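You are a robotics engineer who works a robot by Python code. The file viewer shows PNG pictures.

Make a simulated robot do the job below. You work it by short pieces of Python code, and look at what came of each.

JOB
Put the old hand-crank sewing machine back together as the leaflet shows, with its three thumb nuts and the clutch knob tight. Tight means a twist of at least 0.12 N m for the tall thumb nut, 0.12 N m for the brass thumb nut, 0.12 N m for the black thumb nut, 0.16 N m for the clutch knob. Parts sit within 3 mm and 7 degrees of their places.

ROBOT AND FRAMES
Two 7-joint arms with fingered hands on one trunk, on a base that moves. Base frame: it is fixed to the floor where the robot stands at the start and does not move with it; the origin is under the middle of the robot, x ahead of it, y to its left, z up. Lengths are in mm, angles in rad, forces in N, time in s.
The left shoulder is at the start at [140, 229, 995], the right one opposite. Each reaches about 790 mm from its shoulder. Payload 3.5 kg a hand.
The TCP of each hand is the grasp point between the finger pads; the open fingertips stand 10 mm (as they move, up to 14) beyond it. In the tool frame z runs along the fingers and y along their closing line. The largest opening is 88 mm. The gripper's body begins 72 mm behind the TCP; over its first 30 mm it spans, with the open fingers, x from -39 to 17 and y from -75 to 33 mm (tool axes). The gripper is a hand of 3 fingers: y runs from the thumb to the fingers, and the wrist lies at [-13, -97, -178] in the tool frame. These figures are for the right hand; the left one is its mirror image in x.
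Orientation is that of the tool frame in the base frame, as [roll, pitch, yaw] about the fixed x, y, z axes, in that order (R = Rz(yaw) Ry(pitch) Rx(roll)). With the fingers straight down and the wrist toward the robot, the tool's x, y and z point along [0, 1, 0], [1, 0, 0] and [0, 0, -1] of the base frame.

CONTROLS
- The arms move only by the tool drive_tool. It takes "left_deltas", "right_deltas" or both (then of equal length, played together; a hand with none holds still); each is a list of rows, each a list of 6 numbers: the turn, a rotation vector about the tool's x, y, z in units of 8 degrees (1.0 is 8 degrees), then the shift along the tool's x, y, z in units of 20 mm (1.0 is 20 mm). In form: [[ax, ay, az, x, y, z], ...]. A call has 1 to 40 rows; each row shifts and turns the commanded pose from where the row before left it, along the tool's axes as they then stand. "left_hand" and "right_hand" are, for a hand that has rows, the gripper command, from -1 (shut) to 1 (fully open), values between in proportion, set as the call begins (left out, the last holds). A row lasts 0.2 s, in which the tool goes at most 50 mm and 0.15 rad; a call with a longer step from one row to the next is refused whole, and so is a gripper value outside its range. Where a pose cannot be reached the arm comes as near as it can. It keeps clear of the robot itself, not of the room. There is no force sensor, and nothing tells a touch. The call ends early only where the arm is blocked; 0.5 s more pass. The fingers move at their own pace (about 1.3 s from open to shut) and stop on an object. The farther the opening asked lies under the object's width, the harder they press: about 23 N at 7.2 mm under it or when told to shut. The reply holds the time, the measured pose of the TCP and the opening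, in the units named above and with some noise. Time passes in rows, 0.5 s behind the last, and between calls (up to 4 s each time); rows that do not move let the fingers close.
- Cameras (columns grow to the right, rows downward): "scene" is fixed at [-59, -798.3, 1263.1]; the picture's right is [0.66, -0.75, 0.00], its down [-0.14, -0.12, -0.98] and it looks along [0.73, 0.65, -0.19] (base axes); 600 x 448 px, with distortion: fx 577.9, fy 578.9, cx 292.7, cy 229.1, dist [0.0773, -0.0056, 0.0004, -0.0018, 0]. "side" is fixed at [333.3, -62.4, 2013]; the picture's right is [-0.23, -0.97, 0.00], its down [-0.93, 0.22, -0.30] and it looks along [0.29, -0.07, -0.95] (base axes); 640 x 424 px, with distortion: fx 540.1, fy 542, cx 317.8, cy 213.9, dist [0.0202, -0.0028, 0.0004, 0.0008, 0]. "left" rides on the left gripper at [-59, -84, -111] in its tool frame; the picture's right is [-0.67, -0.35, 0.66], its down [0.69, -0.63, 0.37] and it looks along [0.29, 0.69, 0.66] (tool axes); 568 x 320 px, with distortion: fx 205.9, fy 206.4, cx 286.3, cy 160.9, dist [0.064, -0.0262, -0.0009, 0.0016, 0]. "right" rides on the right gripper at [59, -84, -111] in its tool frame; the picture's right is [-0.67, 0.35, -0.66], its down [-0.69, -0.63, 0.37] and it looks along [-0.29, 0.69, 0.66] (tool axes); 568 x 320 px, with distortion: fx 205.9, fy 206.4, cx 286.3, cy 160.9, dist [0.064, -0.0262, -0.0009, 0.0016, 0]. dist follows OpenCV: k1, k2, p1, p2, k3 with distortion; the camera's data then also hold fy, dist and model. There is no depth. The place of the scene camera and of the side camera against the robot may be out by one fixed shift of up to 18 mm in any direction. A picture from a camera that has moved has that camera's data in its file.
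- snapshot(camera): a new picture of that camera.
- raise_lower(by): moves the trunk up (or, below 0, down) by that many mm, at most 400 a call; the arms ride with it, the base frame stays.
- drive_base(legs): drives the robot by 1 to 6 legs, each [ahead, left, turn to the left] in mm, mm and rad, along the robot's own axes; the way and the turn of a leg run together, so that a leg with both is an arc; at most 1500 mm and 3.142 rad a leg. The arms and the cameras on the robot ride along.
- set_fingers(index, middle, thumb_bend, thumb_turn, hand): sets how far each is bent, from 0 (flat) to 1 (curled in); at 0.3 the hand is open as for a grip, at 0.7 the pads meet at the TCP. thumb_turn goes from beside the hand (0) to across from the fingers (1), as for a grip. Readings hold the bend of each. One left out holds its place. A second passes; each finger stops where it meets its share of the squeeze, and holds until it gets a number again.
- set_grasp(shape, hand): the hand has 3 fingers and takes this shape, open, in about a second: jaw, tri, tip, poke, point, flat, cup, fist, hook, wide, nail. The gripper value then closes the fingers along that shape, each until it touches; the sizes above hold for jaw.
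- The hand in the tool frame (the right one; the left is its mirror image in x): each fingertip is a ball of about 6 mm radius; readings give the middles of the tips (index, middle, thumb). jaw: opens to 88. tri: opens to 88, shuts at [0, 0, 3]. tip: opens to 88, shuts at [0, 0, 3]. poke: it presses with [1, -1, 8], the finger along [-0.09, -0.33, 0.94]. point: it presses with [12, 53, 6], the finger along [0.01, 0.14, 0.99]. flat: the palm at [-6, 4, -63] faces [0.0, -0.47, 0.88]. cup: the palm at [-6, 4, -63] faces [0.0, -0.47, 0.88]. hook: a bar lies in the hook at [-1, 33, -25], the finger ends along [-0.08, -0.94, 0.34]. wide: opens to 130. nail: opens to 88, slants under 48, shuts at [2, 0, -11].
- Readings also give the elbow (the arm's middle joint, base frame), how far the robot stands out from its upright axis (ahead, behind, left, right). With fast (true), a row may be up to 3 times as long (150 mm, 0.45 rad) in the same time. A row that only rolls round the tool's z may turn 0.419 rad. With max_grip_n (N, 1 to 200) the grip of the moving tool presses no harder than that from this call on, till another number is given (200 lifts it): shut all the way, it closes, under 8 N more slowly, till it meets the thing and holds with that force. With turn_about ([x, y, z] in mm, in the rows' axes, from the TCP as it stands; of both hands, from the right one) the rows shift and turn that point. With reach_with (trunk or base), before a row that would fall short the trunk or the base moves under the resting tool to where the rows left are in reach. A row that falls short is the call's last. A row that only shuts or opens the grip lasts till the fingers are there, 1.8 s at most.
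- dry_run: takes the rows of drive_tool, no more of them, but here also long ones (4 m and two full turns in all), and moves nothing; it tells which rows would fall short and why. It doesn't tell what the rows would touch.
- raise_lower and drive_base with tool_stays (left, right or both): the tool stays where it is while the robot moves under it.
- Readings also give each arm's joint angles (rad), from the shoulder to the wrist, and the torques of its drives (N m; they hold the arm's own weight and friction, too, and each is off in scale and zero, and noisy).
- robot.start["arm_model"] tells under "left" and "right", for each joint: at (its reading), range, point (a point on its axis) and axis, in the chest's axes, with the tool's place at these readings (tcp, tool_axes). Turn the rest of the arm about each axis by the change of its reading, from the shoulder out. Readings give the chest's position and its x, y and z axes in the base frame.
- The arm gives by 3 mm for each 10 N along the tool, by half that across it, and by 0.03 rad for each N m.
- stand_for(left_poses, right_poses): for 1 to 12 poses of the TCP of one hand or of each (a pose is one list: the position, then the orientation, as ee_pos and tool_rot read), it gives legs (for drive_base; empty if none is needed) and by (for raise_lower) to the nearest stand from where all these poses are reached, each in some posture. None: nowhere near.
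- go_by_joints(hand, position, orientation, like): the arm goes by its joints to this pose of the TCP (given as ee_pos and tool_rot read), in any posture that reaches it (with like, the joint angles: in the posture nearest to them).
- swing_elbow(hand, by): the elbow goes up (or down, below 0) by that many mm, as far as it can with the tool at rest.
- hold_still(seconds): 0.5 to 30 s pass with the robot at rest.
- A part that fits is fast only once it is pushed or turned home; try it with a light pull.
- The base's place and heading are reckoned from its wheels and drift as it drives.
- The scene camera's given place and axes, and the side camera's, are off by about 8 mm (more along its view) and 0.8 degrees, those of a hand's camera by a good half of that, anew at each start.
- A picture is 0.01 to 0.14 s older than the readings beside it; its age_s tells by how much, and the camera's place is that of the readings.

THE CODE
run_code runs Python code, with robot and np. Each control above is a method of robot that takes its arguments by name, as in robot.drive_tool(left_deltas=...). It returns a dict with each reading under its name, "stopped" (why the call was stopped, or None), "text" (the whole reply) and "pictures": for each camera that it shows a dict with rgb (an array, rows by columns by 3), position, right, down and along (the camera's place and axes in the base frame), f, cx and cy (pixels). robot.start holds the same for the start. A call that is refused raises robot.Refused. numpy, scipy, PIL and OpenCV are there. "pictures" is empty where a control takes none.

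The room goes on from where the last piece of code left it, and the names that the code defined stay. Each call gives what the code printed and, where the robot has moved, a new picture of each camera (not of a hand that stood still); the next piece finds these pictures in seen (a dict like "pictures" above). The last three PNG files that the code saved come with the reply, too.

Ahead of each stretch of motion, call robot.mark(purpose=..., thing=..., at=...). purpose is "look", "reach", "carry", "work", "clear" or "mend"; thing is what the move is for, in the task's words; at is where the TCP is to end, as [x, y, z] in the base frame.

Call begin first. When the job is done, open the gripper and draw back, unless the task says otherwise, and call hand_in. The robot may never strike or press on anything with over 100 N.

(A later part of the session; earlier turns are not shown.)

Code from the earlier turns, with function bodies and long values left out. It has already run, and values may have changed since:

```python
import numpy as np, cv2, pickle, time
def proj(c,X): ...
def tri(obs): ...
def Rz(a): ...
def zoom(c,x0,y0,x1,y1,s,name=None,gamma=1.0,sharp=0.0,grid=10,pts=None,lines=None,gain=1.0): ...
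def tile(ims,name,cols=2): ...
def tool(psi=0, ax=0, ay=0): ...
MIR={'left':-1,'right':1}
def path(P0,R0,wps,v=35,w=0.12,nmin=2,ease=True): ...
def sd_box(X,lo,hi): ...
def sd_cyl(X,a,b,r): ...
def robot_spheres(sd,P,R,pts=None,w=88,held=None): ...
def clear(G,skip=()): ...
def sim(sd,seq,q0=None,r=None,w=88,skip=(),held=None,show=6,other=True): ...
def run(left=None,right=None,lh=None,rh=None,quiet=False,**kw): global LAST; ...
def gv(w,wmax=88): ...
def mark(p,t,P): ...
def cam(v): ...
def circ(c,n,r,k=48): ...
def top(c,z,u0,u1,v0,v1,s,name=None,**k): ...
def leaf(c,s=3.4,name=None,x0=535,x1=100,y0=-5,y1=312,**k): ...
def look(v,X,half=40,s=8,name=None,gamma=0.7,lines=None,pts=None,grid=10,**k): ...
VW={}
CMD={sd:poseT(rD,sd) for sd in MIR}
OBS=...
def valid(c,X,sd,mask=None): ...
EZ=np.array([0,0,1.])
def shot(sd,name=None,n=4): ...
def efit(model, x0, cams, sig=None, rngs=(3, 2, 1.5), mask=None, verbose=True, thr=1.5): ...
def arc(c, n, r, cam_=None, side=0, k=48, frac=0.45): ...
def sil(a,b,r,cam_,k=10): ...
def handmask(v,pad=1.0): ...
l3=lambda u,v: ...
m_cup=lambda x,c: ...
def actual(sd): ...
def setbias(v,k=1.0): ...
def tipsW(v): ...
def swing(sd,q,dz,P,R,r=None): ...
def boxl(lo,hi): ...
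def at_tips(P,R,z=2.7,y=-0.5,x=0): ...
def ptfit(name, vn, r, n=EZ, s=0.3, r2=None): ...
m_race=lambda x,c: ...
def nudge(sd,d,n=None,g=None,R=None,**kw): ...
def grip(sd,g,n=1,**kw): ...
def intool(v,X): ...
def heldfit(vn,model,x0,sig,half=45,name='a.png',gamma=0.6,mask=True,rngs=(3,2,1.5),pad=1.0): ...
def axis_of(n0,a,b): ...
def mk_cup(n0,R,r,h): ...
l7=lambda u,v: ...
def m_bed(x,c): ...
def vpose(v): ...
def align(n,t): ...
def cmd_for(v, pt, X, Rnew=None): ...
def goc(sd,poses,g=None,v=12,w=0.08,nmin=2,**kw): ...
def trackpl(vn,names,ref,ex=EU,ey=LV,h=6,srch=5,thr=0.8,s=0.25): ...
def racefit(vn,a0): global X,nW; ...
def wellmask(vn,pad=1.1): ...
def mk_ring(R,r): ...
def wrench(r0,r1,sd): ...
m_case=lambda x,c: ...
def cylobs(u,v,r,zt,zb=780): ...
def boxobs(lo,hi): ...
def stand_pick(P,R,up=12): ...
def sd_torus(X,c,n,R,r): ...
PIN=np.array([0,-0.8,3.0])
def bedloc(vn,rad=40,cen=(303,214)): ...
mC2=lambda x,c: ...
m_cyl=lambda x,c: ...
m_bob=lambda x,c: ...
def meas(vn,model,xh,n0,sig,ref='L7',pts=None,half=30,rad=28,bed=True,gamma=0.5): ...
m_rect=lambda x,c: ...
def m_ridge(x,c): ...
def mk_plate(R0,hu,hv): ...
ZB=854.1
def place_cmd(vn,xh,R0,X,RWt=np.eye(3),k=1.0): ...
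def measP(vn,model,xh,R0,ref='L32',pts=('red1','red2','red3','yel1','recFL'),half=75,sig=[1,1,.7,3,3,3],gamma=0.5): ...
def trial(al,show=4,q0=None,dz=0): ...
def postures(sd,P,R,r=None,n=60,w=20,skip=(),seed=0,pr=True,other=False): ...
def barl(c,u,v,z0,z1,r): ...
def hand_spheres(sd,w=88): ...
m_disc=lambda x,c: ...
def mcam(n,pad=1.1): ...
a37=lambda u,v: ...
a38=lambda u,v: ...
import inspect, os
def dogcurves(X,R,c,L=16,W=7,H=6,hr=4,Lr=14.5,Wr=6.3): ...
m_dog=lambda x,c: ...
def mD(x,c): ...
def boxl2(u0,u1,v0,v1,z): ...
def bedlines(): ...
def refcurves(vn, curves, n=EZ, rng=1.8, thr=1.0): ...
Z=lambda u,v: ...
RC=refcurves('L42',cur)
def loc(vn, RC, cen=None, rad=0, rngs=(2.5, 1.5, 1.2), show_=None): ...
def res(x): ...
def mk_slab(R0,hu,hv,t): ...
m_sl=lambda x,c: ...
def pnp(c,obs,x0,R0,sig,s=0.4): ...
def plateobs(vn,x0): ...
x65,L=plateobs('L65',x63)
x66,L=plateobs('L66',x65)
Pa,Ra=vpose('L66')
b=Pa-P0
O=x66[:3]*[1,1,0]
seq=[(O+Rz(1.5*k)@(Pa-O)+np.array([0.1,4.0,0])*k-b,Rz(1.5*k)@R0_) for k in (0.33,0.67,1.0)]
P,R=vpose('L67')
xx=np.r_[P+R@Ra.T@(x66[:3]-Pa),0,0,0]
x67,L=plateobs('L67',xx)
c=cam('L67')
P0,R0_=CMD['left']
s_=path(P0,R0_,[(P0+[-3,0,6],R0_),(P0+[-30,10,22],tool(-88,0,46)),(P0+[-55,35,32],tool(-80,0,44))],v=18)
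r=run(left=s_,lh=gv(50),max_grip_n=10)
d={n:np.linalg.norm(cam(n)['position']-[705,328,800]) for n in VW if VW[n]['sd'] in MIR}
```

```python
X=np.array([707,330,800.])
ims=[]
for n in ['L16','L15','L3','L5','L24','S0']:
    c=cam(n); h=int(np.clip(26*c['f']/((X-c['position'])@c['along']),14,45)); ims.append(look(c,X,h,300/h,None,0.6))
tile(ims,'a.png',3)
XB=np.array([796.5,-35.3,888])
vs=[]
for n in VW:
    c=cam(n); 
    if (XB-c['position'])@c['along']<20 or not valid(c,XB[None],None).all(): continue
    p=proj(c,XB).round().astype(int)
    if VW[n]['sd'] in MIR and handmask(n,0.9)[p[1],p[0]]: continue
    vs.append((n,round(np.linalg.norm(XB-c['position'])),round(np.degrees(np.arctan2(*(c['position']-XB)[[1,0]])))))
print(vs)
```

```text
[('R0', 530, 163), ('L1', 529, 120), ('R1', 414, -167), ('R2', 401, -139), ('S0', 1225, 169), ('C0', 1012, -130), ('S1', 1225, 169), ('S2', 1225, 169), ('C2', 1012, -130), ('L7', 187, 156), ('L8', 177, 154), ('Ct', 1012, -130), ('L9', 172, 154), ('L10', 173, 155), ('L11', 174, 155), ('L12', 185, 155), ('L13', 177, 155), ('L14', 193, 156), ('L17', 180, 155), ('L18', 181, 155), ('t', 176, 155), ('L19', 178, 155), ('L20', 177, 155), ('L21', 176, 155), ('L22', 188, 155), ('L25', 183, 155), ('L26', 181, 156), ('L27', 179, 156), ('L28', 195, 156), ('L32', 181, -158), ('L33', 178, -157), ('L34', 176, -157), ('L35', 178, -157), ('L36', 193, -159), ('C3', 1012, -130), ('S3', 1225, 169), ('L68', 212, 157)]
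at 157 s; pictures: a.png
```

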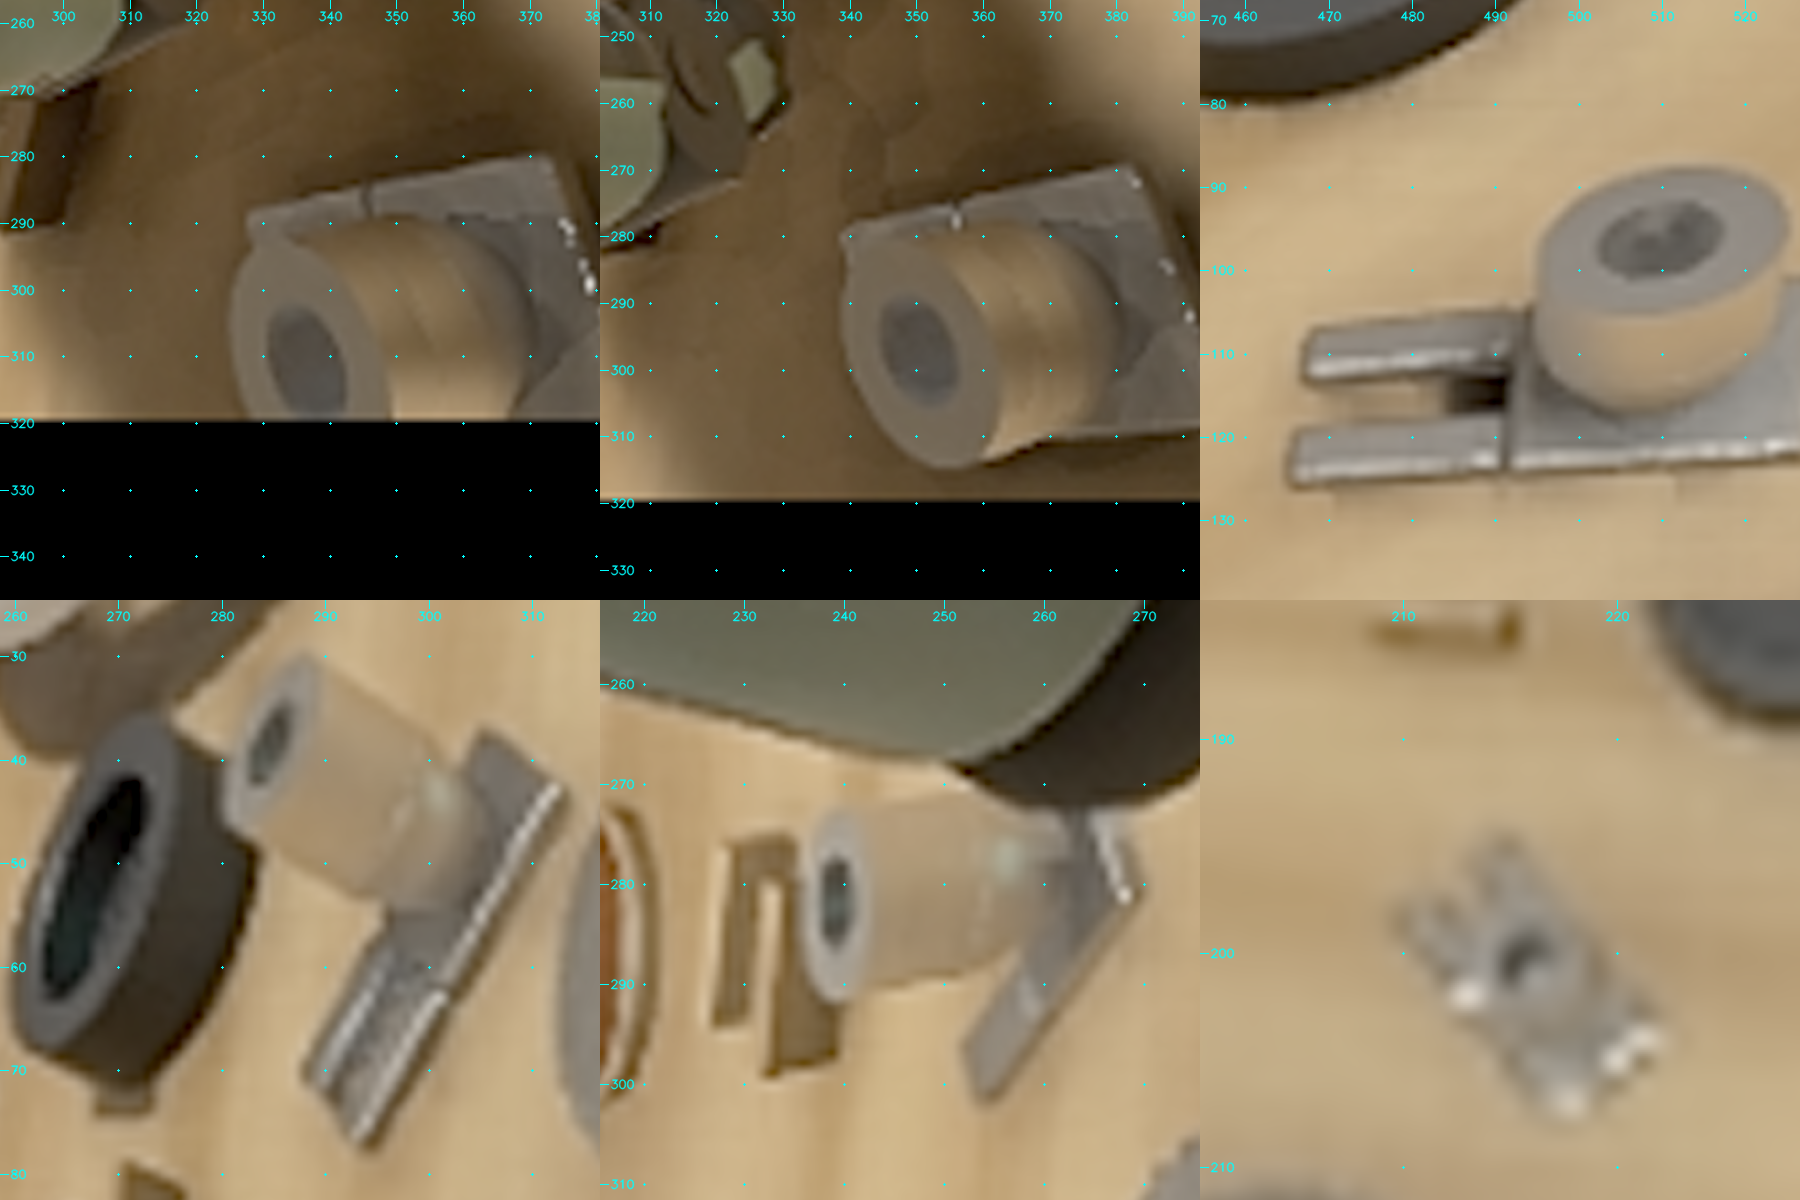

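```python
def m_sock(x,c):
    return [circ(x[:3],EZ,x[3],48),circ(x[:3],EZ,x[4],24)]+sil(x[:3],x[:3]-[0,0,13],x[3],c)
FV=['L16','L15','L3','L5','L4','L24','L23']
X,e=tri([(cam('L16'),(336.7,310.5)),(cam('L15'),(350.5,297.3)),(cam('L3'),(509.8,96.3)),(cam('L5'),(284.8,38.3)),(cam('L24'),(239.2,282))]); print(X,e)
xs=efit(m_sock,[*X,9,3.9],[mcam(n) for n in FV],[1,1,1,1,1],rngs=(2,1.5,1.2))
# sole corners
for nm,o in dict(toeA=[('L3',(465.3,124.3)),('L5',(293.0,77.3))],toeB=[('L3',(467.3,106.7)),('L5',(287.7,70.3))],heelA=[('L5',(312.5,42)),('L15',(382.3,269.3)),('L16',(372.7,279.8))],toeA2=[('L15',(338.3,279.7)),('L16',(327.5,288.3)),('L3',(465.3,124.3))]).items():
    print(nm,*tri([(cam(n),np.array(uv)) for n,uv in o]))
ims=[top(n,791,680,735,300,355,10,None,gamma=0.6,lines=m_sock(xs,cam(n))) for n in ['L15','L3','L5','L24','S0','L4']]
tile(ims,'a.png',3)
m_bar=lambda x,c:[arc(x[:3],EZ,x[3],c,1,frac=0.4,k=16)]+sil(x[:3],x[:3]+[0,0,12],x[3],c)
ims=[]
for n in ['L7','L14','L28','L32','L36','L68']:
    c=cam(n); ims.append(look(c,[796.5,-35.3,886],18,16,None,0.45,m_bar(np.array([796.5,-35.3,884,3]),c)))
tile(ims,'b.png',3)
```

```text
[699.19 325.71 809.97] [[-0.2, 0.9], [-0.2, -0.0], [-0.3, 0.7], [-0.0, -0.0], [-0.0, -1.0]]
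fit [699.24 325.57 810.04   7.89   3.18] +- [0.08 0.06 0.08 0.07 0.06] n 500 med px 0.42
toeA [710.26 345.32 789.83] [[-0.3, 0.1], [0.1, -0.2]]
toeB [720.94 334.5  789.74] [[0.1, -0.0], [-0.0, 0.1]]
heelA [699.93 315.99 784.31] [[-3.2, 1.5], [3.0, 0.7], [3.4, -0.1]]
toeA2 [721.57 340.46 782.43] [[5.2, 4.1], [5.7, 4.7], [-5.5, -7.7]]
at 157 s; pictures: a.png, b.png
```

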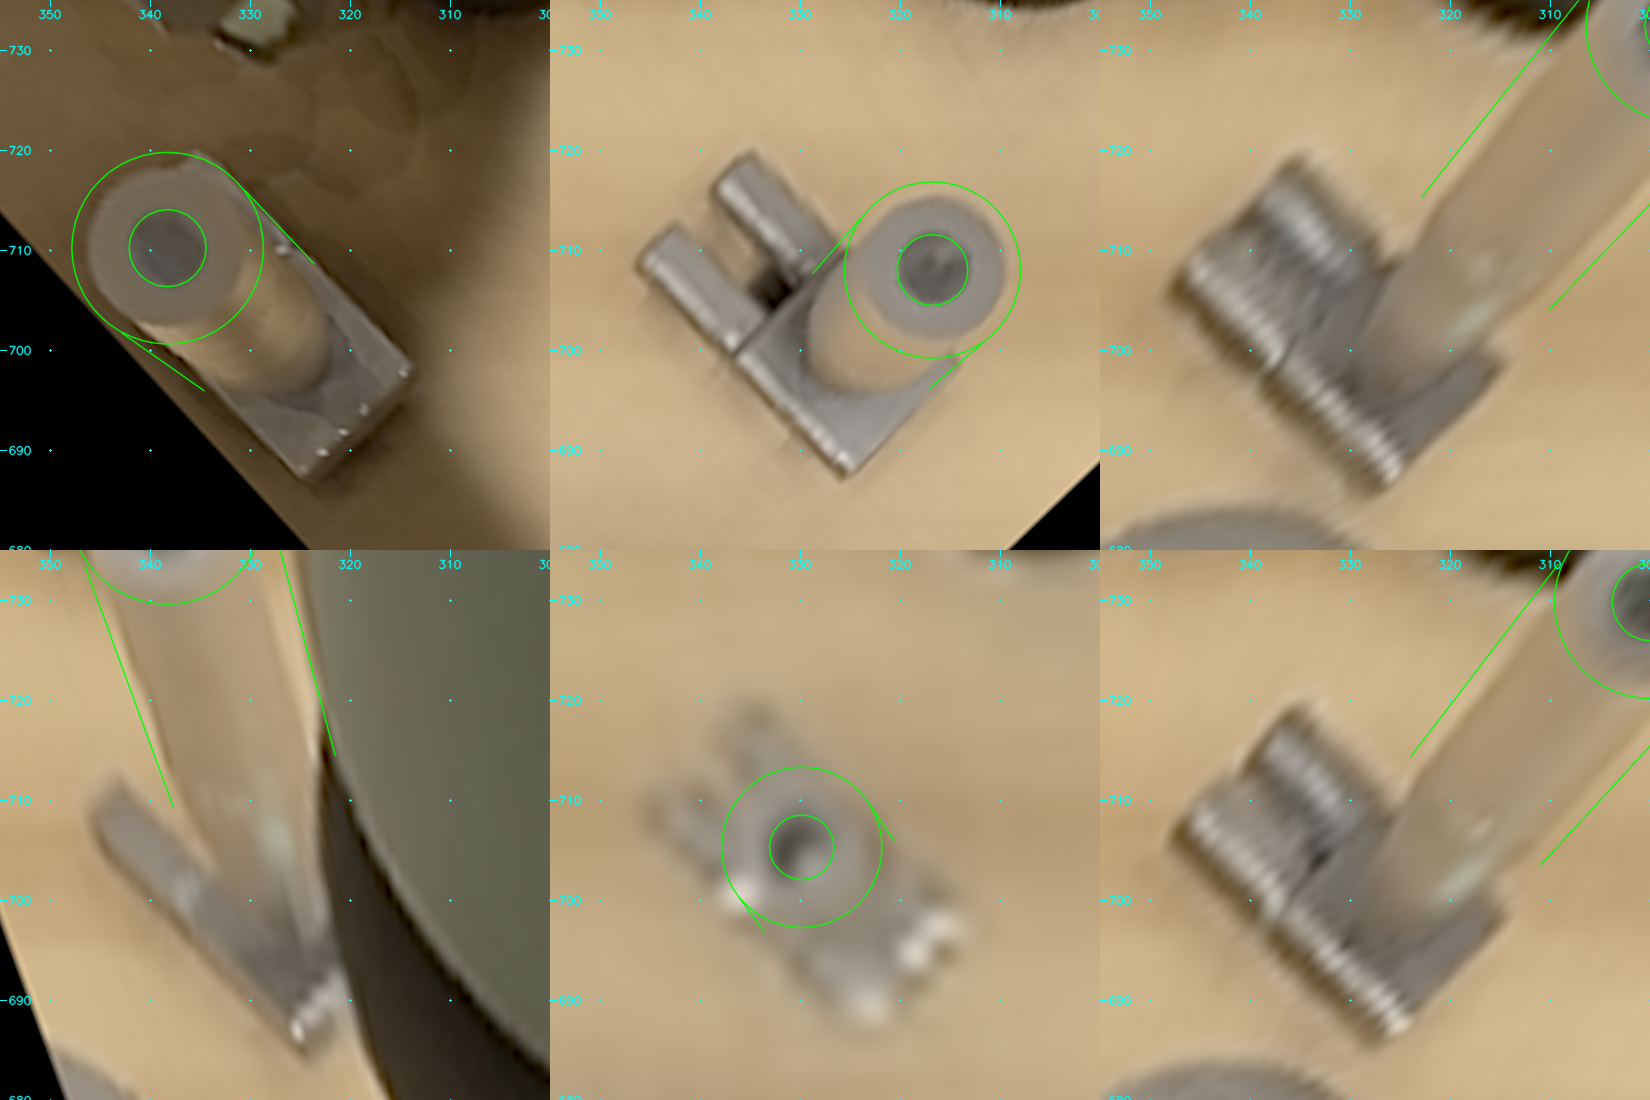

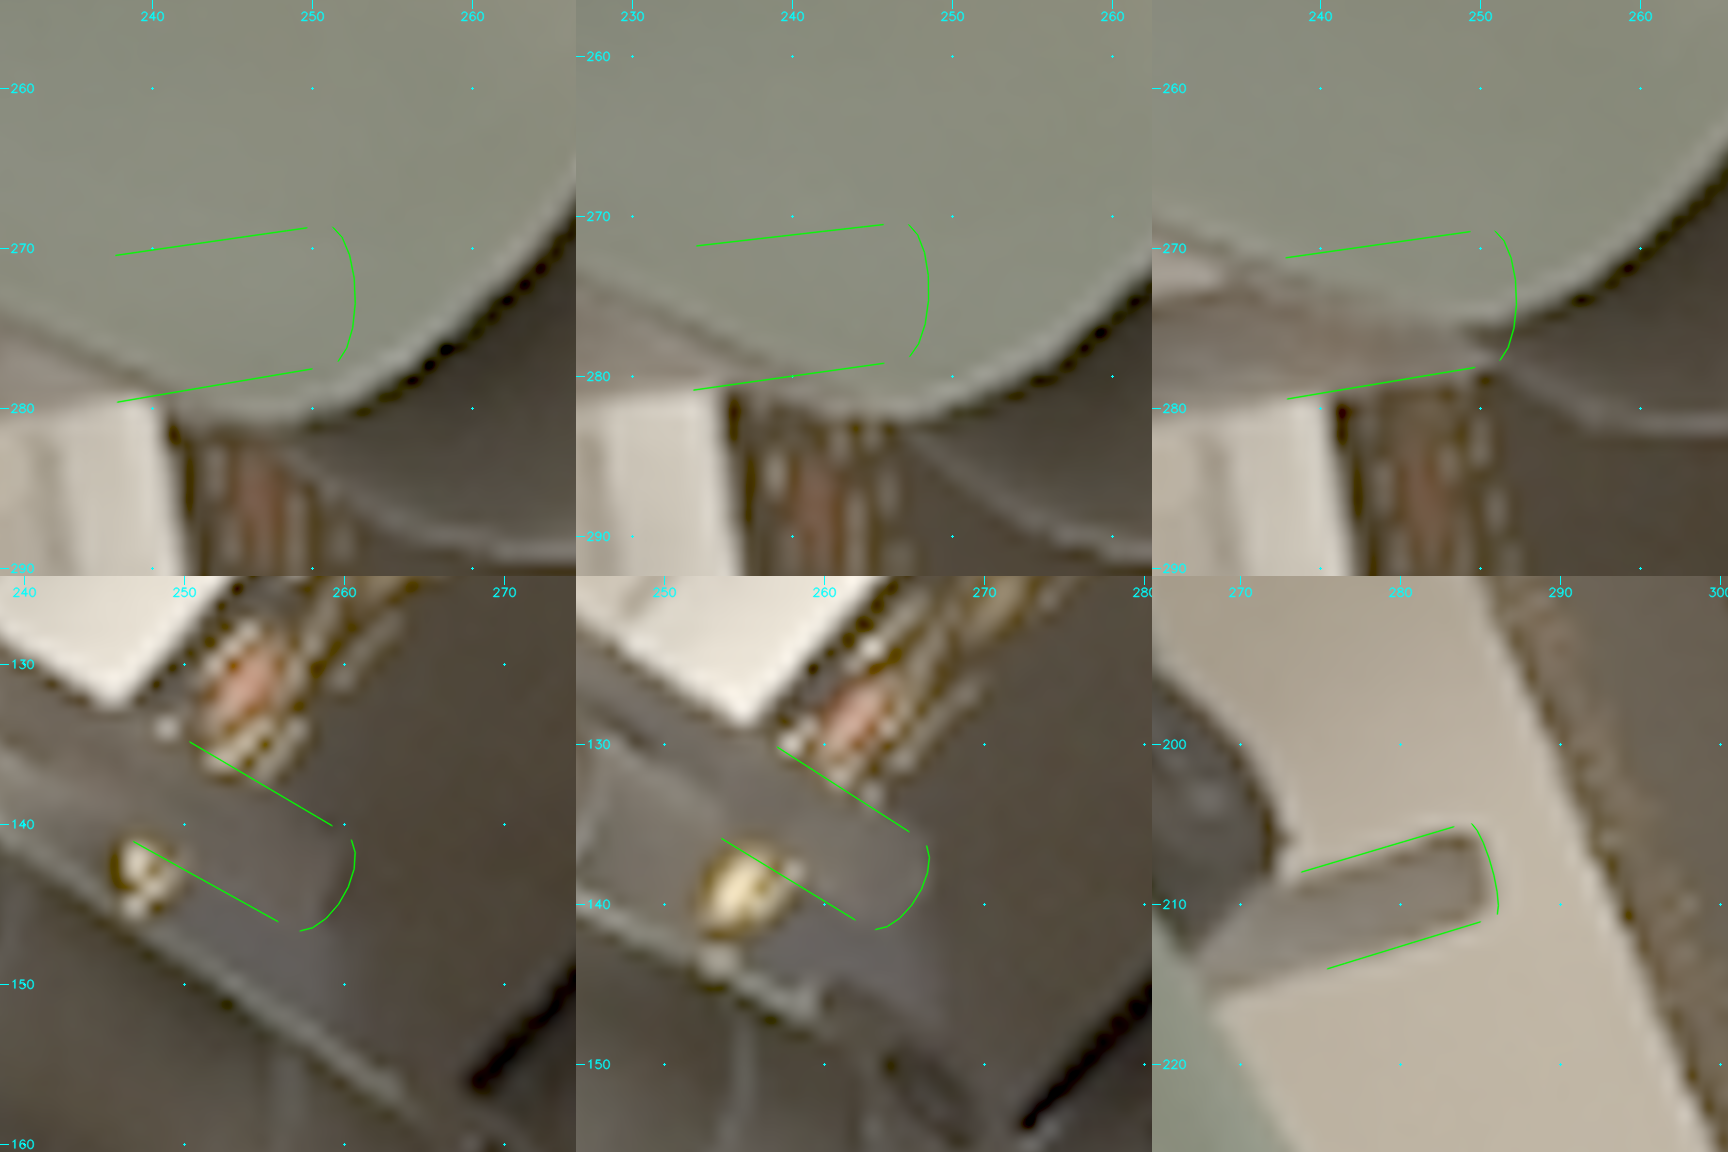

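```python
xs=efit(m_sock,[699.2,325.6,810,6.5,3.1],[mcam(n) for n in FV],[1,1,1,1,1],rngs=(1.5,1.2))
shot('scene','C4',24)
ims=[]
for n,h in [('L32',60),('L36',60),('L28',60),('R2',25),('R1',25),('C4',30)]:
    c=cam(n); ims.append(look(c,[788,-35.3,910],h,300/h,None,0.4,[circ([780.5,-35.3,901],EZ,5),circ([796.5,-35.3,884],EZ,2.7)]))
tile(ims,'a.png',3)
leaf('L3',4,'b.png',gamma=0.8) if False else None
```

```text
fit [699.25 325.65 810.06   6.48   3.16] +- [0.04 0.04 0.06 0.03 0.06] n 556 med px 0.18
at 157 s; pictures: a.png
```

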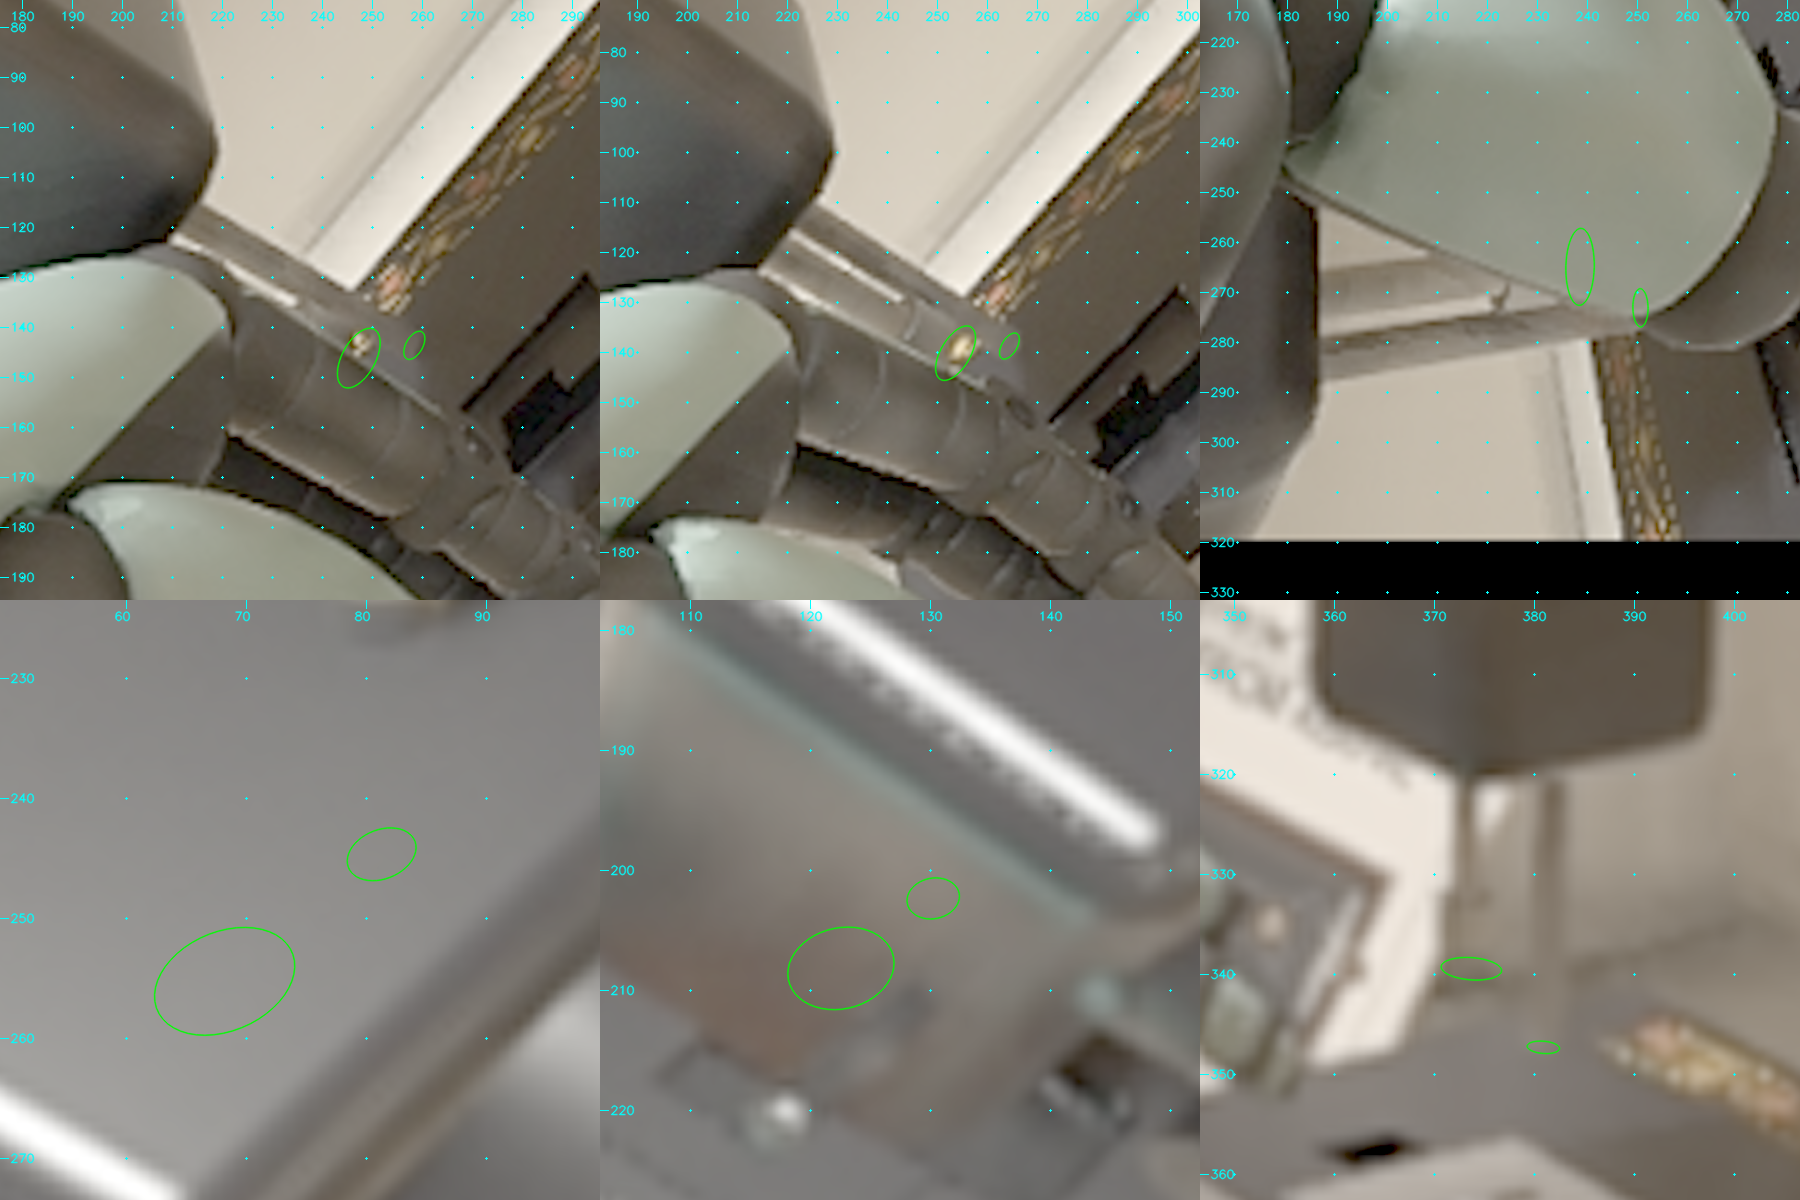

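```python
SK=np.array([699.25,325.65,810.06]); BAR=np.array([796.5,-35.3,884.3])
def mincl(sd,P,R,w,skip=(),pts=None):
    cl=clear(robot_spheres(sd,P,R,pts,w),skip); cl.pop(('upper','chest'),None); k=min(cl,key=cl.get); return cl[k],k
t0=time.time(); cand=[]
for ay in (-80,-70,-60,-50,50,60):
  for ax in (-30,-15,0,15,30):
    for psi in range(-180,180,10):
        R=tool(psi,ax,ay)
        if abs(R[2,1])>0.3: continue
        a=min(mincl('left',np.array([796.5,-35.3,z])-R@PIN,R,8,('bars',) if False else ())[0] for z in (873,889))
        if a<1.5: continue
        Rp_=Rz(-135.8)@R; b,k=mincl('left',SK-[0,0,7.5]-Rp_@PIN,Rp_,22,('foot',))
        if b<4: continue
        cand.append((psi,ax,ay,a,b))
print(len(cand),time.time()-t0)
from collections import defaultdict
D=defaultdict(list)
for psi,ax,ay,a,b in cand: D[(ay,ax)].append('%d(%.0f,%.0f)'%(psi,a,b))
for k,v in D.items(): print(k,' '.join(v))
```

```text
0 19.73327946662903
at 157 s; pictures: none, as the robot has not moved
```

```python
OBS['pbar']=lambda X:sd_cyl(X,[796.5,-35.3,946],[796.5,-35.3,898],3.0)
OBS['bars']=lambda X:np.minimum(sd_cyl(X,[780.5,-35.3,946],[780.5,-35.3,910],3.2),sd_box(X,[773,-41,901],[785.5,-30,913]))
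print([k for k in OBS])
t0=time.time(); cand=[]; from collections import Counter; why=Counter()
for ay in (-80,-70,-60,-50,50,60):
  for ax in (-15,0,15):
    for psi in range(-180,180,10):
        R=tool(psi,ax,ay)
        a,k=min(mincl('left',np.array([796.5,-35.3,z])-R@PIN,R,13) for z in (873,889))
        if a<1.0: why[k]+=1; continue
        Rp_=Rz(-135.8)@R; b,k=mincl('left',SK-[0,0,7.5]-Rp_@PIN,Rp_,22,('foot',))
        cand.append((psi,ax,ay,a,b,k))
print(len(cand),time.time()-t0,why)
D=defaultdict(list)
for psi,ax,ay,a,b,k in cand: D[(ay,ax)].append('%d(%.0f,%.0f%s)'%(psi,a,b,'' if b>4 else ' '+k[0][:2]+'/'+k[1]))
for k,v in D.items(): print(k,' '.join(v))
```

```text
['table', 'wallL', 'handle', 'wallB', 'shelf', 'leaflet', 'plinth', 'bed', 'head', 'marm', 'pillar', 'topstud', 'tens', 'shaft', 'wheel', 'whandle', 'spool', 'column', 'chest', 'guide', 'bars', 'fstud', 'pin', 'foot', 'knob', 'tnut', 'spring', 'tspring', 'washer', 'chock1', 'chock2', 'chock3', 'chock4', 'fplate', 'bnut', 'blnut', 'riser1', 'slideknob', 'pbar']
280 15.356653928756714 Counter({('fingers', 'bars'): 185, ('flange', 'bed'): 46, ('flange', 'marm'): 35, ('cam', 'marm'): 34, ('palm', 'bed'): 21, ('flange', 'leaflet'): 13, ('palm', 'head'): 13, ('cam', 'bed'): 8, ('fingers', 'head'): 5, ('flange', 'pillar'): 4, ('cam', 'tens'): 3, ('cam', 'leaflet'): 1})
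(-80, -15) -130(3,-19 fl/table) -120(4,-19 fl/table) -110(2,-34 fl/tspring) -60(4,-28 fl/wheel) -50(5,-39 fl/wheel) -40(5,-42 fl/whandle) -30(5,-22 pa/wheel) -20(4,-21 fl/leaflet) -10(4,-30 fl/leaflet) 0(3,-34 fl/leaflet)
(-80, 0) -120(3,-18 fi/knob) -110(4,-16 fl/table) -100(4,-23 fl/tspring) -90(2,-31 fl/tspring) -50(3,-27 fl/wheel) -40(4,-30 fl/wheel) -30(4,-42 fl/whandle) -20(4,-30 fl/wheel) -10(4,-21 fl/wheel) 0(3,-24 fl/leaflet) 10(3,-30 fl/leaflet) 20(1,-32 fl/leaflet)
(-80, 15) -110(2,-20 fi/knob) -100(3,-16 fi/knob) -90(3,-14 fl/table) -80(3,-28 fl/tspring) -30(3,-26 fl/wheel) -20(3,-35 fl/wheel) -10(3,-42 fl/whandle) 0(3,-20 pa/wheel) 10(3,-20 pa/wheel) 20(2,-26 fl/leaflet) 30(1,-30 fl/leaflet)
(-70, -15) -180(2,-8 fi/knob) -170(3,-9 fi/knob) -160(4,-9 fi/knob) -150(5,-9 fi/knob) -140(6,-9 fi/knob) -130(6,-9 fi/knob) -120(6,-8 fi/knob) -110(6,-13 fl/tspring) -100(6,-11 fl/wheel) -70(6,-19 fl/wheel) -60(6,-23 fl/wheel) -50(6,-31 fl/whandle) -40(5,-41 fl/whandle) -30(4,-19 pa/wheel) -20(4,-11 pa/wheel) -10(3,-16 fl/leaflet) 0(1,-20 fl/leaflet) 60(1,-11 fl/fplate) 70(5,-16 fl/tnut) 80(5,-16 fl/tnut) 90(4,-12 fl/spring) 100(4,-17 fl/spring)
(-70, 0) -170(2,-6 fi/knob) -160(4,-10 fi/knob) -150(5,-11 fi/knob) -140(5,-11 fi/knob) -130(5,-11 fi/knob) -120(5,-11 fi/knob) -110(5,-11 fi/knob) -100(5,-5 fi/knob) -90(5,-6 fi/knob) -80(4,-12 fl/wheel) -60(1,-16 pa/wheel) -50(5,-22 fl/wheel) -40(5,-22 fl/wheel) -30(5,-45 fl/whandle) -20(4,-27 fl/whandle) -10(3,-16 pa/wheel) 0(2,-12 fi/wheel) 80(2,-7 fl/tnut) 90(5,-10 fl/tnut) 100(5,-3 fl/tnut) 110(5,-10 fl/spring)
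(-70, 15) -180(2,-2 fi/washer) -170(2,-4 fi/knob) -160(3,-7 fi/knob) -150(5,-9 fi/knob) -140(5,-13 fi/knob) -130(5,-14 fi/knob) -120(5,-14 fi/knob) -110(5,-14 fi/knob) -100(5,-14 fi/knob) -90(5,-7 fi/knob) -80(5,-6 fi/knob) -70(5,-6 fi/knob) -40(5,-18 fl/wheel) -30(5,-20 fl/wheel) -20(4,-30 fl/whandle) -10(3,-42 fl/whandle) 0(2,-15 pa/wheel) 10(1,-14 fi/wheel) 100(3,-6 fl/tnut) 110(5,-7 fl/tnut) 120(5,-2 fi/chock1)
(-60, -15) -170(1,-3 fi/knob) -160(3,-3 fi/knob) -150(4,-3 fi/knob) -140(6,-3 fi/knob) -130(6,-2 fi/knob) -120(6,-1 fi/knob) -110(6,-1 fi/knob) -100(6,-1 fl/wheel) -90(1,-10 fl/wheel) -80(5,-7 fl/wheel) -70(6,-12 fl/wheel) -60(6,-12 fl/wheel) -50(6,-35 fl/whandle) -40(5,-36 fl/whandle) -30(4,-8 fl/whandle) -20(3,-1 pa/wheel) -10(1,-7 pa/pin) 70(4,1 fl/tnut) 80(3,3 fl/tnut) 90(4,3 fi/knob)
(-60, 0) -160(3,-4 fi/knob) -150(4,-4 fi/knob) -140(5,-4 fi/knob) -130(5,-4 fi/knob) -120(5,-4 fi/knob) -110(5,-4 fi/knob) -100(5,-4 fi/knob) -90(5,-4 fi/knob) -80(5,-4 fi/knob) -70(5,-2 fi/knob) -60(5,-1 fl/wheel) -50(5,-2 fl/wheel) -40(5,-20 fl/whandle) -30(4,-38 fl/whandle) -20(2,-21 fl/whandle) -10(1,-1 fi/wheel) 80(1,9) 90(3,7) 100(3,5)
(-60, 15) -180(1,3 fi/knob) -170(2,1 fi/knob) -160(3,-3 fi/knob) -150(4,-6 fi/knob) -140(4,-8 fi/knob) -130(4,-8 fi/knob) -120(4,-8 fi/knob) -110(4,-8 fi/knob) -100(4,-8 fi/knob) -90(4,-7 fi/knob) -80(4,-6 fi/knob) -70(4,-6 fi/knob) -60(4,-4 fi/knob) -50(4,-0 fi/knob) -40(4,3 pa/wheel) -30(4,-2 fl/whandle) -20(3,-25 fl/whandle) -10(1,-29 fl/whandle) 100(1,5) 110(3,4)
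(-50, -15) -160(1,3 fi/knob) -150(3,3 fi/knob) -140(5,3 fi/knob) -130(6,4) -120(6,3 fi/knob) -110(6,2 fi/knob) -100(6,1 fi/knob) -90(6,2 fi/knob) -80(6,3 fi/knob) -70(6,4) -60(6,-12 fl/whandle) -50(6,-30 fl/whandle) -40(4,-22 fl/whandle) -30(3,1 fl/whandle) -20(2,-4 fl/pin)
(-50, 0) -160(2,2 fi/knob) -150(4,2 fi/knob) -140(5,2 fi/knob) -130(5,2 fi/knob) -120(5,2 fi/knob) -110(5,-1 fi/knob) -100(5,-2 fi/knob) -90(5,-3 fi/knob) -80(5,-3 fi/knob) -70(5,-1 fi/knob) -60(5,2 fi/knob) -50(5,5) -40(4,-8 fl/whandle) -30(2,-14 fl/whandle) -20(1,-2 fl/whandle)
(-50, 15) -170(1,6) -160(2,1 fi/knob) -150(4,-1 fi/knob) -140(4,-2 fi/knob) -130(4,-2 fi/knob) -120(4,-2 fi/knob) -110(4,-2 fi/knob) -100(4,-4 fi/knob) -90(4,-5 fi/knob) -80(4,-6 fi/knob) -70(4,-6 fi/knob) -60(4,-4 fi/knob) -50(4,-1 fi/knob) -40(4,4 fi/knob) -30(3,6) -20(1,-2 fl/whandle)
(50, -15) 20(1,4 ca/chock2) 70(2,-2 fi/knob) 80(6,-3 fi/knob) 90(6,-3 fi/knob) 100(6,-3 fi/knob) 110(5,-1 fi/knob) 120(3,2 fi/knob) 130(1,6) 140(2,6) 150(4,4 ca/tspring) 160(3,-9 ca/tspring) 170(1,1 ca/tspring)
(50, 0) 60(2,1 fi/knob) 70(5,0 fi/knob) 80(5,-0 fi/knob) 90(5,1 fi/knob) 100(5,2 fi/knob) 110(5,5) 120(5,7) 130(5,9) 140(5,9) 150(5,9) 160(4,9) 170(2,-1 ca/wheel)
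(50, 15) -180(2,6) 50(4,4 fi/knob) 60(4,3 fi/knob) 70(4,3 fi/knob) 80(4,4) 90(4,5) 100(4,6) 110(4,6) 120(4,6) 130(4,6) 140(4,6) 150(4,6) 160(4,6) 170(4,6)
(60, -15) -180(2,-12 ca/wheel) 90(6,-4 fi/knob) 100(6,-3 fi/knob) 110(6,-1 fi/knob) 120(6,3 fi/knob) 130(6,-2 ca/table) 140(6,-12 ca/table) 150(5,-12 ca/table) 160(4,-25 ca/tspring) 170(3,-12 ca/table)
(60, 0) -180(2,-16 ca/wheel) 50(5,-1 fi/knob) 60(5,-1 fi/knob) 70(5,-2 fi/knob) 80(5,-2 fi/knob) 90(5,-1 fi/knob) 100(5,2 fi/knob) 110(5,5) 120(5,4) 130(5,2 ca/table) 140(5,-6 ca/tspring) 150(5,-15 ca/tspring) 160(5,0 ca/wheel) 170(3,-21 ca/wheel)
(60, 15) -180(4,-3 ca/wheel) -170(3,-10 ca/wheel) 40(4,2 fi/knob) 50(4,0 fi/knob) 60(4,0 fi/knob) 70(4,1 fi/knob) 80(4,2 fi/knob) 90(4,4) 100(4,5) 110(4,3 fi/wheel) 120(4,3 fi/wheel) 130(4,-5 ca/tspring) 140(4,-3 ca/tspring) 150(4,-4 ca/wheel) 160(4,-16 ca/wheel) 170(4,-7 ca/wheel)
at 157 s; pictures: none, as the robot has not moved
```

```python
for psi,ax,ay in [(-30,15,-50),(-40,15,-50),(-50,0,-50),(80,0,-60),(-70,-15,-50)]:
    R=tool(psi,ax,ay); Rp_=Rz(-135.8)@R
    print('=====',psi,ax,ay,'place'); postures('left',np.array([796.5,-35.3,880])-R@PIN,R,w=13,n=40)
    print('pick'); postures('left',SK-[0,0,7.5]-Rp_@PIN,Rp_,w=22,skip=('foot',),n=40)
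```

```text
===== -30 15 -50 place
 hand: [(('fingers', 'pbar'), 8), (('fingers', 'bars'), 9), (('tips', 'pbar'), 11), (('tips', 'bars'), 12)]
   [ 0.82  0.   -0.14  1.09  1.55 -1.7   0.58] lim 0.40 clr 6 ('upper', 'chest') [570. 230. 972.]
   [ 0.93  0.28 -0.64  1.1   1.87 -1.31  0.53] lim 0.68 clr 14 ('upper', 'chest') [ 602.  292. 1004.]
   [ 1.14  0.47 -1.15  1.11  2.28 -0.95  0.34] lim 0.58 clr 13 ('upper', 'chest') [ 635.  320. 1063.]
   [ 1.38  0.52 -1.61  1.12  2.82 -0.72 -0.  ] lim 0.04 clr 11 ('upper', 'chest') [ 657.  314. 1122.]
   [ 1.57  0.47 -1.99  1.11 -2.82 -0.67 -0.4 ] lim 0.04 clr 10 ('upper', 'chest') [ 668.  287. 1167.]
   [ 1.75  0.34 -2.38  1.1  -2.14 -0.8  -0.72] lim 0.19 clr 9 ('upper', 'chest') [ 670.  242. 1202.]
   [ 0.83  0.05 -0.21  1.09 -2.53  1.64  2.73] lim 0.27 clr 8 ('upper', 'chest') [574. 241. 974.]
   [ 1.36  0.52 -1.57  1.12 -0.76  0.73  2.8 ] lim 0.21 clr 11 ('upper', 'chest') [ 656.  315. 1118.]
   [ 1.74  0.35 -2.36  1.1   0.56  0.79  2.02] lim 0.21 clr 9 ('upper', 'chest') [ 670.  244. 1200.]
pick
 hand: [(('tips', 'table'), 6), (('fingers', 'knob'), 8), (('fingers', 'table'), 8), (('tips', 'knob'), 10)]
   [ 1.08  0.63 -1.44  1.28  2.55 -2.77 -0.54] lim 0.09 clr 9 ('wrist', 'whandle') [ 617.  371. 1057.]
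   [ 1.28  0.62 -1.78  1.28  2.46 -2.31 -0.89] lim 0.40 clr 9 ('wrist', 'whandle') [ 641.  355. 1100.]
   [ 1.22  0.63 -1.69  1.28 -2.51  2.41  0.49] lim 0.35 clr 9 ('wrist', 'whandle') [ 635.  361. 1089.]
   [ 1.57  0.46 -2.33  1.27 -1.64  1.79  0.76] lim 0.24 clr 9 ('wrist', 'whandle') [ 667.  293. 1158.]
===== -40 15 -50 place
 hand: [(('fingers', 'pbar'), 8), (('fingers', 'bars'), 10), (('tips', 'pbar'), 11), (('tips', 'bars'), 13)]
   [ 0.95 -0.02 -0.08  0.86  1.63 -1.82  0.43] lim 0.38 clr 3 ('upper', 'chest') [ 594.  215. 1002.]
   [ 0.98 -0.21  0.36  0.86  1.31 -2.04  0.4 ] lim 0.19 clr -6 ('upper', 'chest') [ 583.  172. 1005.]
   [ 1.02  0.19 -0.56  0.87  1.99 -1.53  0.36] lim 0.59 clr 12 ('upper', 'chest') [ 615.  258. 1021.]
   [ 1.32  0.4  -1.43  0.88  2.77 -1.08  0.02] lim 0.09 clr 12 ('upper', 'chest') [ 654.  284. 1099.]
   [ 1.64  0.31 -2.23  0.87 -2.46 -1.02 -0.47] lim 0.33 clr 10 ('upper', 'chest') [ 668.  239. 1168.]
   [ 0.95 -0.06  0.01  0.86 -2.76  1.87  2.38] lim 0.10 clr 1 ('upper', 'chest') [ 591.  206. 1001.]
   [ 0.98  0.1  -0.34  0.86 -2.32  1.66  2.54] lim 0.46 clr 8 ('upper', 'chest') [ 605.  240. 1009.]
   [ 1.2   0.36 -1.14  0.88 -1.32  1.2   2.65] lim 0.35 clr 12 ('upper', 'chest') [ 642.  285. 1070.]
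   [ 1.69  0.26 -2.37  0.87  0.31  1.06  2.03] lim 0.19 clr 7 ('upper', 'chest') [ 667.  226. 1176.]
pick
 hand: [(('fingers', 'knob'), 4), (('tips', 'table'), 6), (('tips', 'knob'), 8), (('fingers', 'table'), 8)]
   [ 1.18  0.65 -1.63  1.4   2.38 -2.52 -0.78] lim 0.35 clr 12 ('upper', 'chest') [ 628.  370. 1080.]
   [ 1.33  0.62 -1.87  1.4  -2.38  2.22  0.59] lim 0.49 clr 11 ('upper', 'chest') [ 646.  352. 1112.]
   [ 1.59  0.47 -2.32  1.39 -1.76  1.75  0.78] lim 0.24 clr 10 ('upper', 'chest') [ 667.  292. 1165.]
===== -50 0 -50 place
 hand: [(('fingers', 'pbar'), 10), (('fingers', 'bars'), 12), (('tips', 'pbar'), 13), (('tips', 'bars'), 15)]
   [ 0.86 -0.14  0.17  1.    1.48 -1.88  0.3 ] lim 0.26 clr -1 ('upper', 'chest') [567. 194. 978.]
   [ 0.93  0.25 -0.59  1.01  2.   -1.36  0.22] lim 0.65 clr 14 ('upper', 'chest') [ 602.  281. 1003.]
   [ 1.28  0.48 -1.44  1.02  2.83 -0.88 -0.22] lim 0.04 clr 12 ('upper', 'chest') [ 649.  311. 1095.]
   [ 1.53  0.44 -1.97  1.02 -2.7  -0.83 -0.64] lim 0.16 clr 10 ('upper', 'chest') [ 666.  283. 1151.]
   [ 1.63  0.38 -2.2   1.01 -2.34 -0.89 -0.8 ] lim 0.37 clr 10 ('upper', 'chest') [ 669.  261. 1172.]
   [ 0.85 -0.03 -0.05  1.   -2.59  1.74  2.37] lim 0.28 clr 4 ('upper', 'chest') [574. 222. 977.]
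   [ 0.88  0.14 -0.38  1.   -2.17  1.51  2.53] lim 0.47 clr 12 ('upper', 'chest') [590. 261. 989.]
   [ 0.96  0.28 -0.66  1.01 -1.82  1.31  2.61] lim 0.40 clr 14 ('upper', 'chest') [ 606.  288. 1009.]
   [ 1.12  0.43 -1.1   1.01 -1.25  1.03  2.6 ] lim 0.41 clr 13 ('upper', 'chest') [ 632.  311. 1055.]
   [ 1.64  0.37 -2.23  1.01  0.38  0.9   1.85] lim 0.33 clr 10 ('upper', 'chest') [ 669.  258. 1174.]
pick
 hand: [(('fingers', 'knob'), 5), (('tips', 'knob'), 8), (('tips', 'table'), 9), (('flange', 'whandle'), 9)]
   [ 1.24  0.58 -1.74  1.24  2.56 -2.54 -0.92] lim 0.31 clr 5 ('wrist', 'whandle') [ 638.  347. 1086.]
   [ 1.25  0.58 -1.76  1.24 -2.57  2.51  0.22] lim 0.29 clr 5 ('wrist', 'whandle') [ 640.  345. 1088.]
   [ 1.45  0.49 -2.14  1.23 -1.99  2.09  0.46] lim 0.42 clr 5 ('wrist', 'whandle') [ 660.  309. 1130.]
===== 80 0 -60 place
 hand: [(('fingers', 'bars'), 4), (('fingers', 'pbar'), 11), (('tips', 'pbar'), 13), (('palm', 'head'), 16)]
   [ 1.03 -0.05 -1.32  1.27  1.85  2.62 -1.12] lim 0.25 clr -4 ('upper', 'chest') [ 583.  180. 1001.]
pick
 hand: [(('tips', 'table'), 9), (('tips', 'knob'), 9), (('fingers', 'chock1'), 9), (('fingers', 'knob'), 11)]
   [ 0.58  0.47  0.28  0.77  2.48 -2.73  0.38] lim 0.13 clr 15 ('upper', 'chest') [524. 394. 963.]
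   [ 0.61  0.76 -0.5   0.77  2.79 -2.13 -0.1 ] lim 0.07 clr 15 ('upper', 'chest') [ 524.  448. 1003.]
   [ 1.24  0.35  2.51  0.77 -0.26 -2.65 -0.52] lim 0.05 clr 12 ('upper', 'chest') [ 632.  328. 1062.]
   [ 1.03  0.93 -1.83  0.78 -2.59 -1.79 -0.65] lim 0.27 clr 13 ('upper', 'chest') [ 578.  455. 1082.]
   [ 1.19  0.85 -2.33  0.78 -2.16 -1.84 -0.8 ] lim 0.24 clr 12 ('upper', 'chest') [ 603.  432. 1099.]
   [ 0.56  0.59 -0.01  0.77 -2.49  2.45  1.42] lim 0.38 clr 15 ('upper', 'chest') [520. 417. 974.]
   [ 0.59  0.74 -0.42  0.77 -1.92  2.17  1.57] lim 0.69 clr 15 ('upper', 'chest') [522. 444. 997.]
   [ 0.69  0.86 -0.86  0.78 -1.43  1.97  1.59] lim 0.74 clr 15 ('upper', 'chest') [ 534.  460. 1026.]
   [1.22 0.33 2.45 0.77 0.67 2.72 0.35] lim 0.12 clr 12 ('upper', 'chest') [ 631.  325. 1057.]
   [ 0.89  0.94 -1.43  0.78 -0.9   1.82  1.5 ] lim 0.75 clr 14 ('upper', 'chest') [ 558.  464. 1062.]
   [ 1.05  0.93 -1.88  0.78 -0.53  1.79  1.36] lim 0.69 clr 13 ('upper', 'chest') [ 580.  453. 1084.]
===== -70 -15 -50 place
 hand: [(('fingers', 'pbar'), 12), (('tips', 'pbar'), 13), (('fingers', 'bars'), 15), (('tips', 'bars'), 17)]
   [ 0.95 -0.15  0.31  0.79  1.57 -1.94  0.03] lim 0.26 clr -2 ('upper', 'chest') [583. 190. 997.]
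   [ 0.98  0.18 -0.53  0.8   2.2  -1.49 -0.1 ] lim 0.59 clr 13 ('upper', 'chest') [ 609.  261. 1012.]
   [ 1.14  0.35 -1.1   0.8   2.73 -1.22 -0.32] lim 0.13 clr 13 ('upper', 'chest') [ 634.  286. 1053.]
   [ 1.5   0.35 -2.05  0.8  -2.42 -1.13 -0.81] lim 0.45 clr 10 ('upper', 'chest') [ 663.  260. 1131.]
   [ 0.93 -0.09  0.15  0.79 -2.65  1.87  1.98] lim 0.21 clr 1 ('upper', 'chest') [586. 204. 995.]
   [ 0.99  0.2  -0.56  0.8  -1.77  1.47  2.19] lim 0.60 clr 13 ('upper', 'chest') [ 610.  263. 1013.]
   [ 1.11  0.33 -1.02  0.8  -1.18  1.25  2.17] lim 0.73 clr 13 ('upper', 'chest') [ 630.  285. 1046.]
   [ 1.52  0.33 -2.12  0.8   0.19  1.15  1.67] lim 0.45 clr 10 ('upper', 'chest') [ 664.  255. 1135.]
pick
 hand: [(('flange', 'wheel'), 4), (('fingers', 'knob'), 5), (('tips', 'table'), 6), (('tips', 'knob'), 7)]
   [ 1.24  0.51 -1.8   1.19  2.71 -2.76 -0.9 ] lim 0.10 clr 7 ('wrist', 'whandle') [ 639.  328. 1076.]
   [ 1.44  0.41 -2.19  1.18 -2.11  2.25  0.21] lim 0.38 clr 7 ('wrist', 'whandle') [ 659.  288. 1117.]
at 157 s; pictures: none, as the robot has not moved
```

```python
def withwrist(sd,P,R,w,skip=()):
    G=robot_spheres(sd,P,R,None,w); G['wrist']=np.array([[*(P+R@np.array([-13*MIR[sd],-97,-178])),56]])
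    cl=clear(G,skip); return cl
for ay in (-36,-40,-44,-48):
  for ax in (0,6):
    row=[]
    for psi in (-20,-30,-40,-50,-60):
        R=tool(psi,ax,ay); cl=withwrist('left',np.array([796.5,-35.3,889])-R@PIN,R,13); cl={k:v for k,v in cl.items() if k[1]!='pbar'}; k=min(cl,key=cl.get)
        Rp_=Rz(-135.8)@R; c2=withwrist('left',SK-[0,0,7.5]-Rp_@PIN,Rp_,22,('foot','table')); k2=min(c2,key=c2.get)
        row.append('%d: %.0f %s/%s, %.0f %s/%s'%(psi,cl[k],k[0][:3],k[1][:5],c2[k2],k2[0][:3],k2[1][:5]))
    print(ay,ax,' | '.join(row))
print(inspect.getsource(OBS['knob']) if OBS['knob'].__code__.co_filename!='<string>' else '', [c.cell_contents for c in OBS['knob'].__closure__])
tile([look('L3',[655,351,800],40,8,None,0.7),look('L5',[655,351,800],40,8,None,0.7),look('L24',[655,351,800],40,8,None,0.7)],'a.png',3)
```

```text
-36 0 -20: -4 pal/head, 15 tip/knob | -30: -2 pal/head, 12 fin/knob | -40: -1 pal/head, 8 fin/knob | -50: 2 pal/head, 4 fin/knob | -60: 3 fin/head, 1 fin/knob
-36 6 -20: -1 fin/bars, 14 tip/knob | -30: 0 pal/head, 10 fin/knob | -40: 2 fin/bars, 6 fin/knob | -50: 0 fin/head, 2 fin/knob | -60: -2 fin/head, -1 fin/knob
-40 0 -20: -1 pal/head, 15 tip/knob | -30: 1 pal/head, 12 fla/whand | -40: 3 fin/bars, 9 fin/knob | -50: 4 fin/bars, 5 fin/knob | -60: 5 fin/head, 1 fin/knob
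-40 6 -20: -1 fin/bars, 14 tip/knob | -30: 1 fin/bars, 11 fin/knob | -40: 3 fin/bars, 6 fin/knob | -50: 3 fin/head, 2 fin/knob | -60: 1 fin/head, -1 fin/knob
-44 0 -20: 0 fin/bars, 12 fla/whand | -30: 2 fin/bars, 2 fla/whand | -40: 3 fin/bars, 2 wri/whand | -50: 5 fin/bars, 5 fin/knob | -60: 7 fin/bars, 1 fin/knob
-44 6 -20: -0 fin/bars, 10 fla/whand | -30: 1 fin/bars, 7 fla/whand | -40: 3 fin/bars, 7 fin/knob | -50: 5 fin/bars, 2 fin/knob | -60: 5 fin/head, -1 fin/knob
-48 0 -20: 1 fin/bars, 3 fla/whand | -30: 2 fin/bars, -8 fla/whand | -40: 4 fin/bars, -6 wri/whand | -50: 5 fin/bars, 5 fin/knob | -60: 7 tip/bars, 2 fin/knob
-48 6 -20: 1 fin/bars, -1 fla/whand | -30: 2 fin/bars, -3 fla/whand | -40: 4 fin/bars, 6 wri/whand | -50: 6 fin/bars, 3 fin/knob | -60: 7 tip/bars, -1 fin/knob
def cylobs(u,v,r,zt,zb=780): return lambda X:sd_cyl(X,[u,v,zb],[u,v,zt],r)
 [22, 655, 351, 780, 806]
at 157 s; pictures: a.png
```

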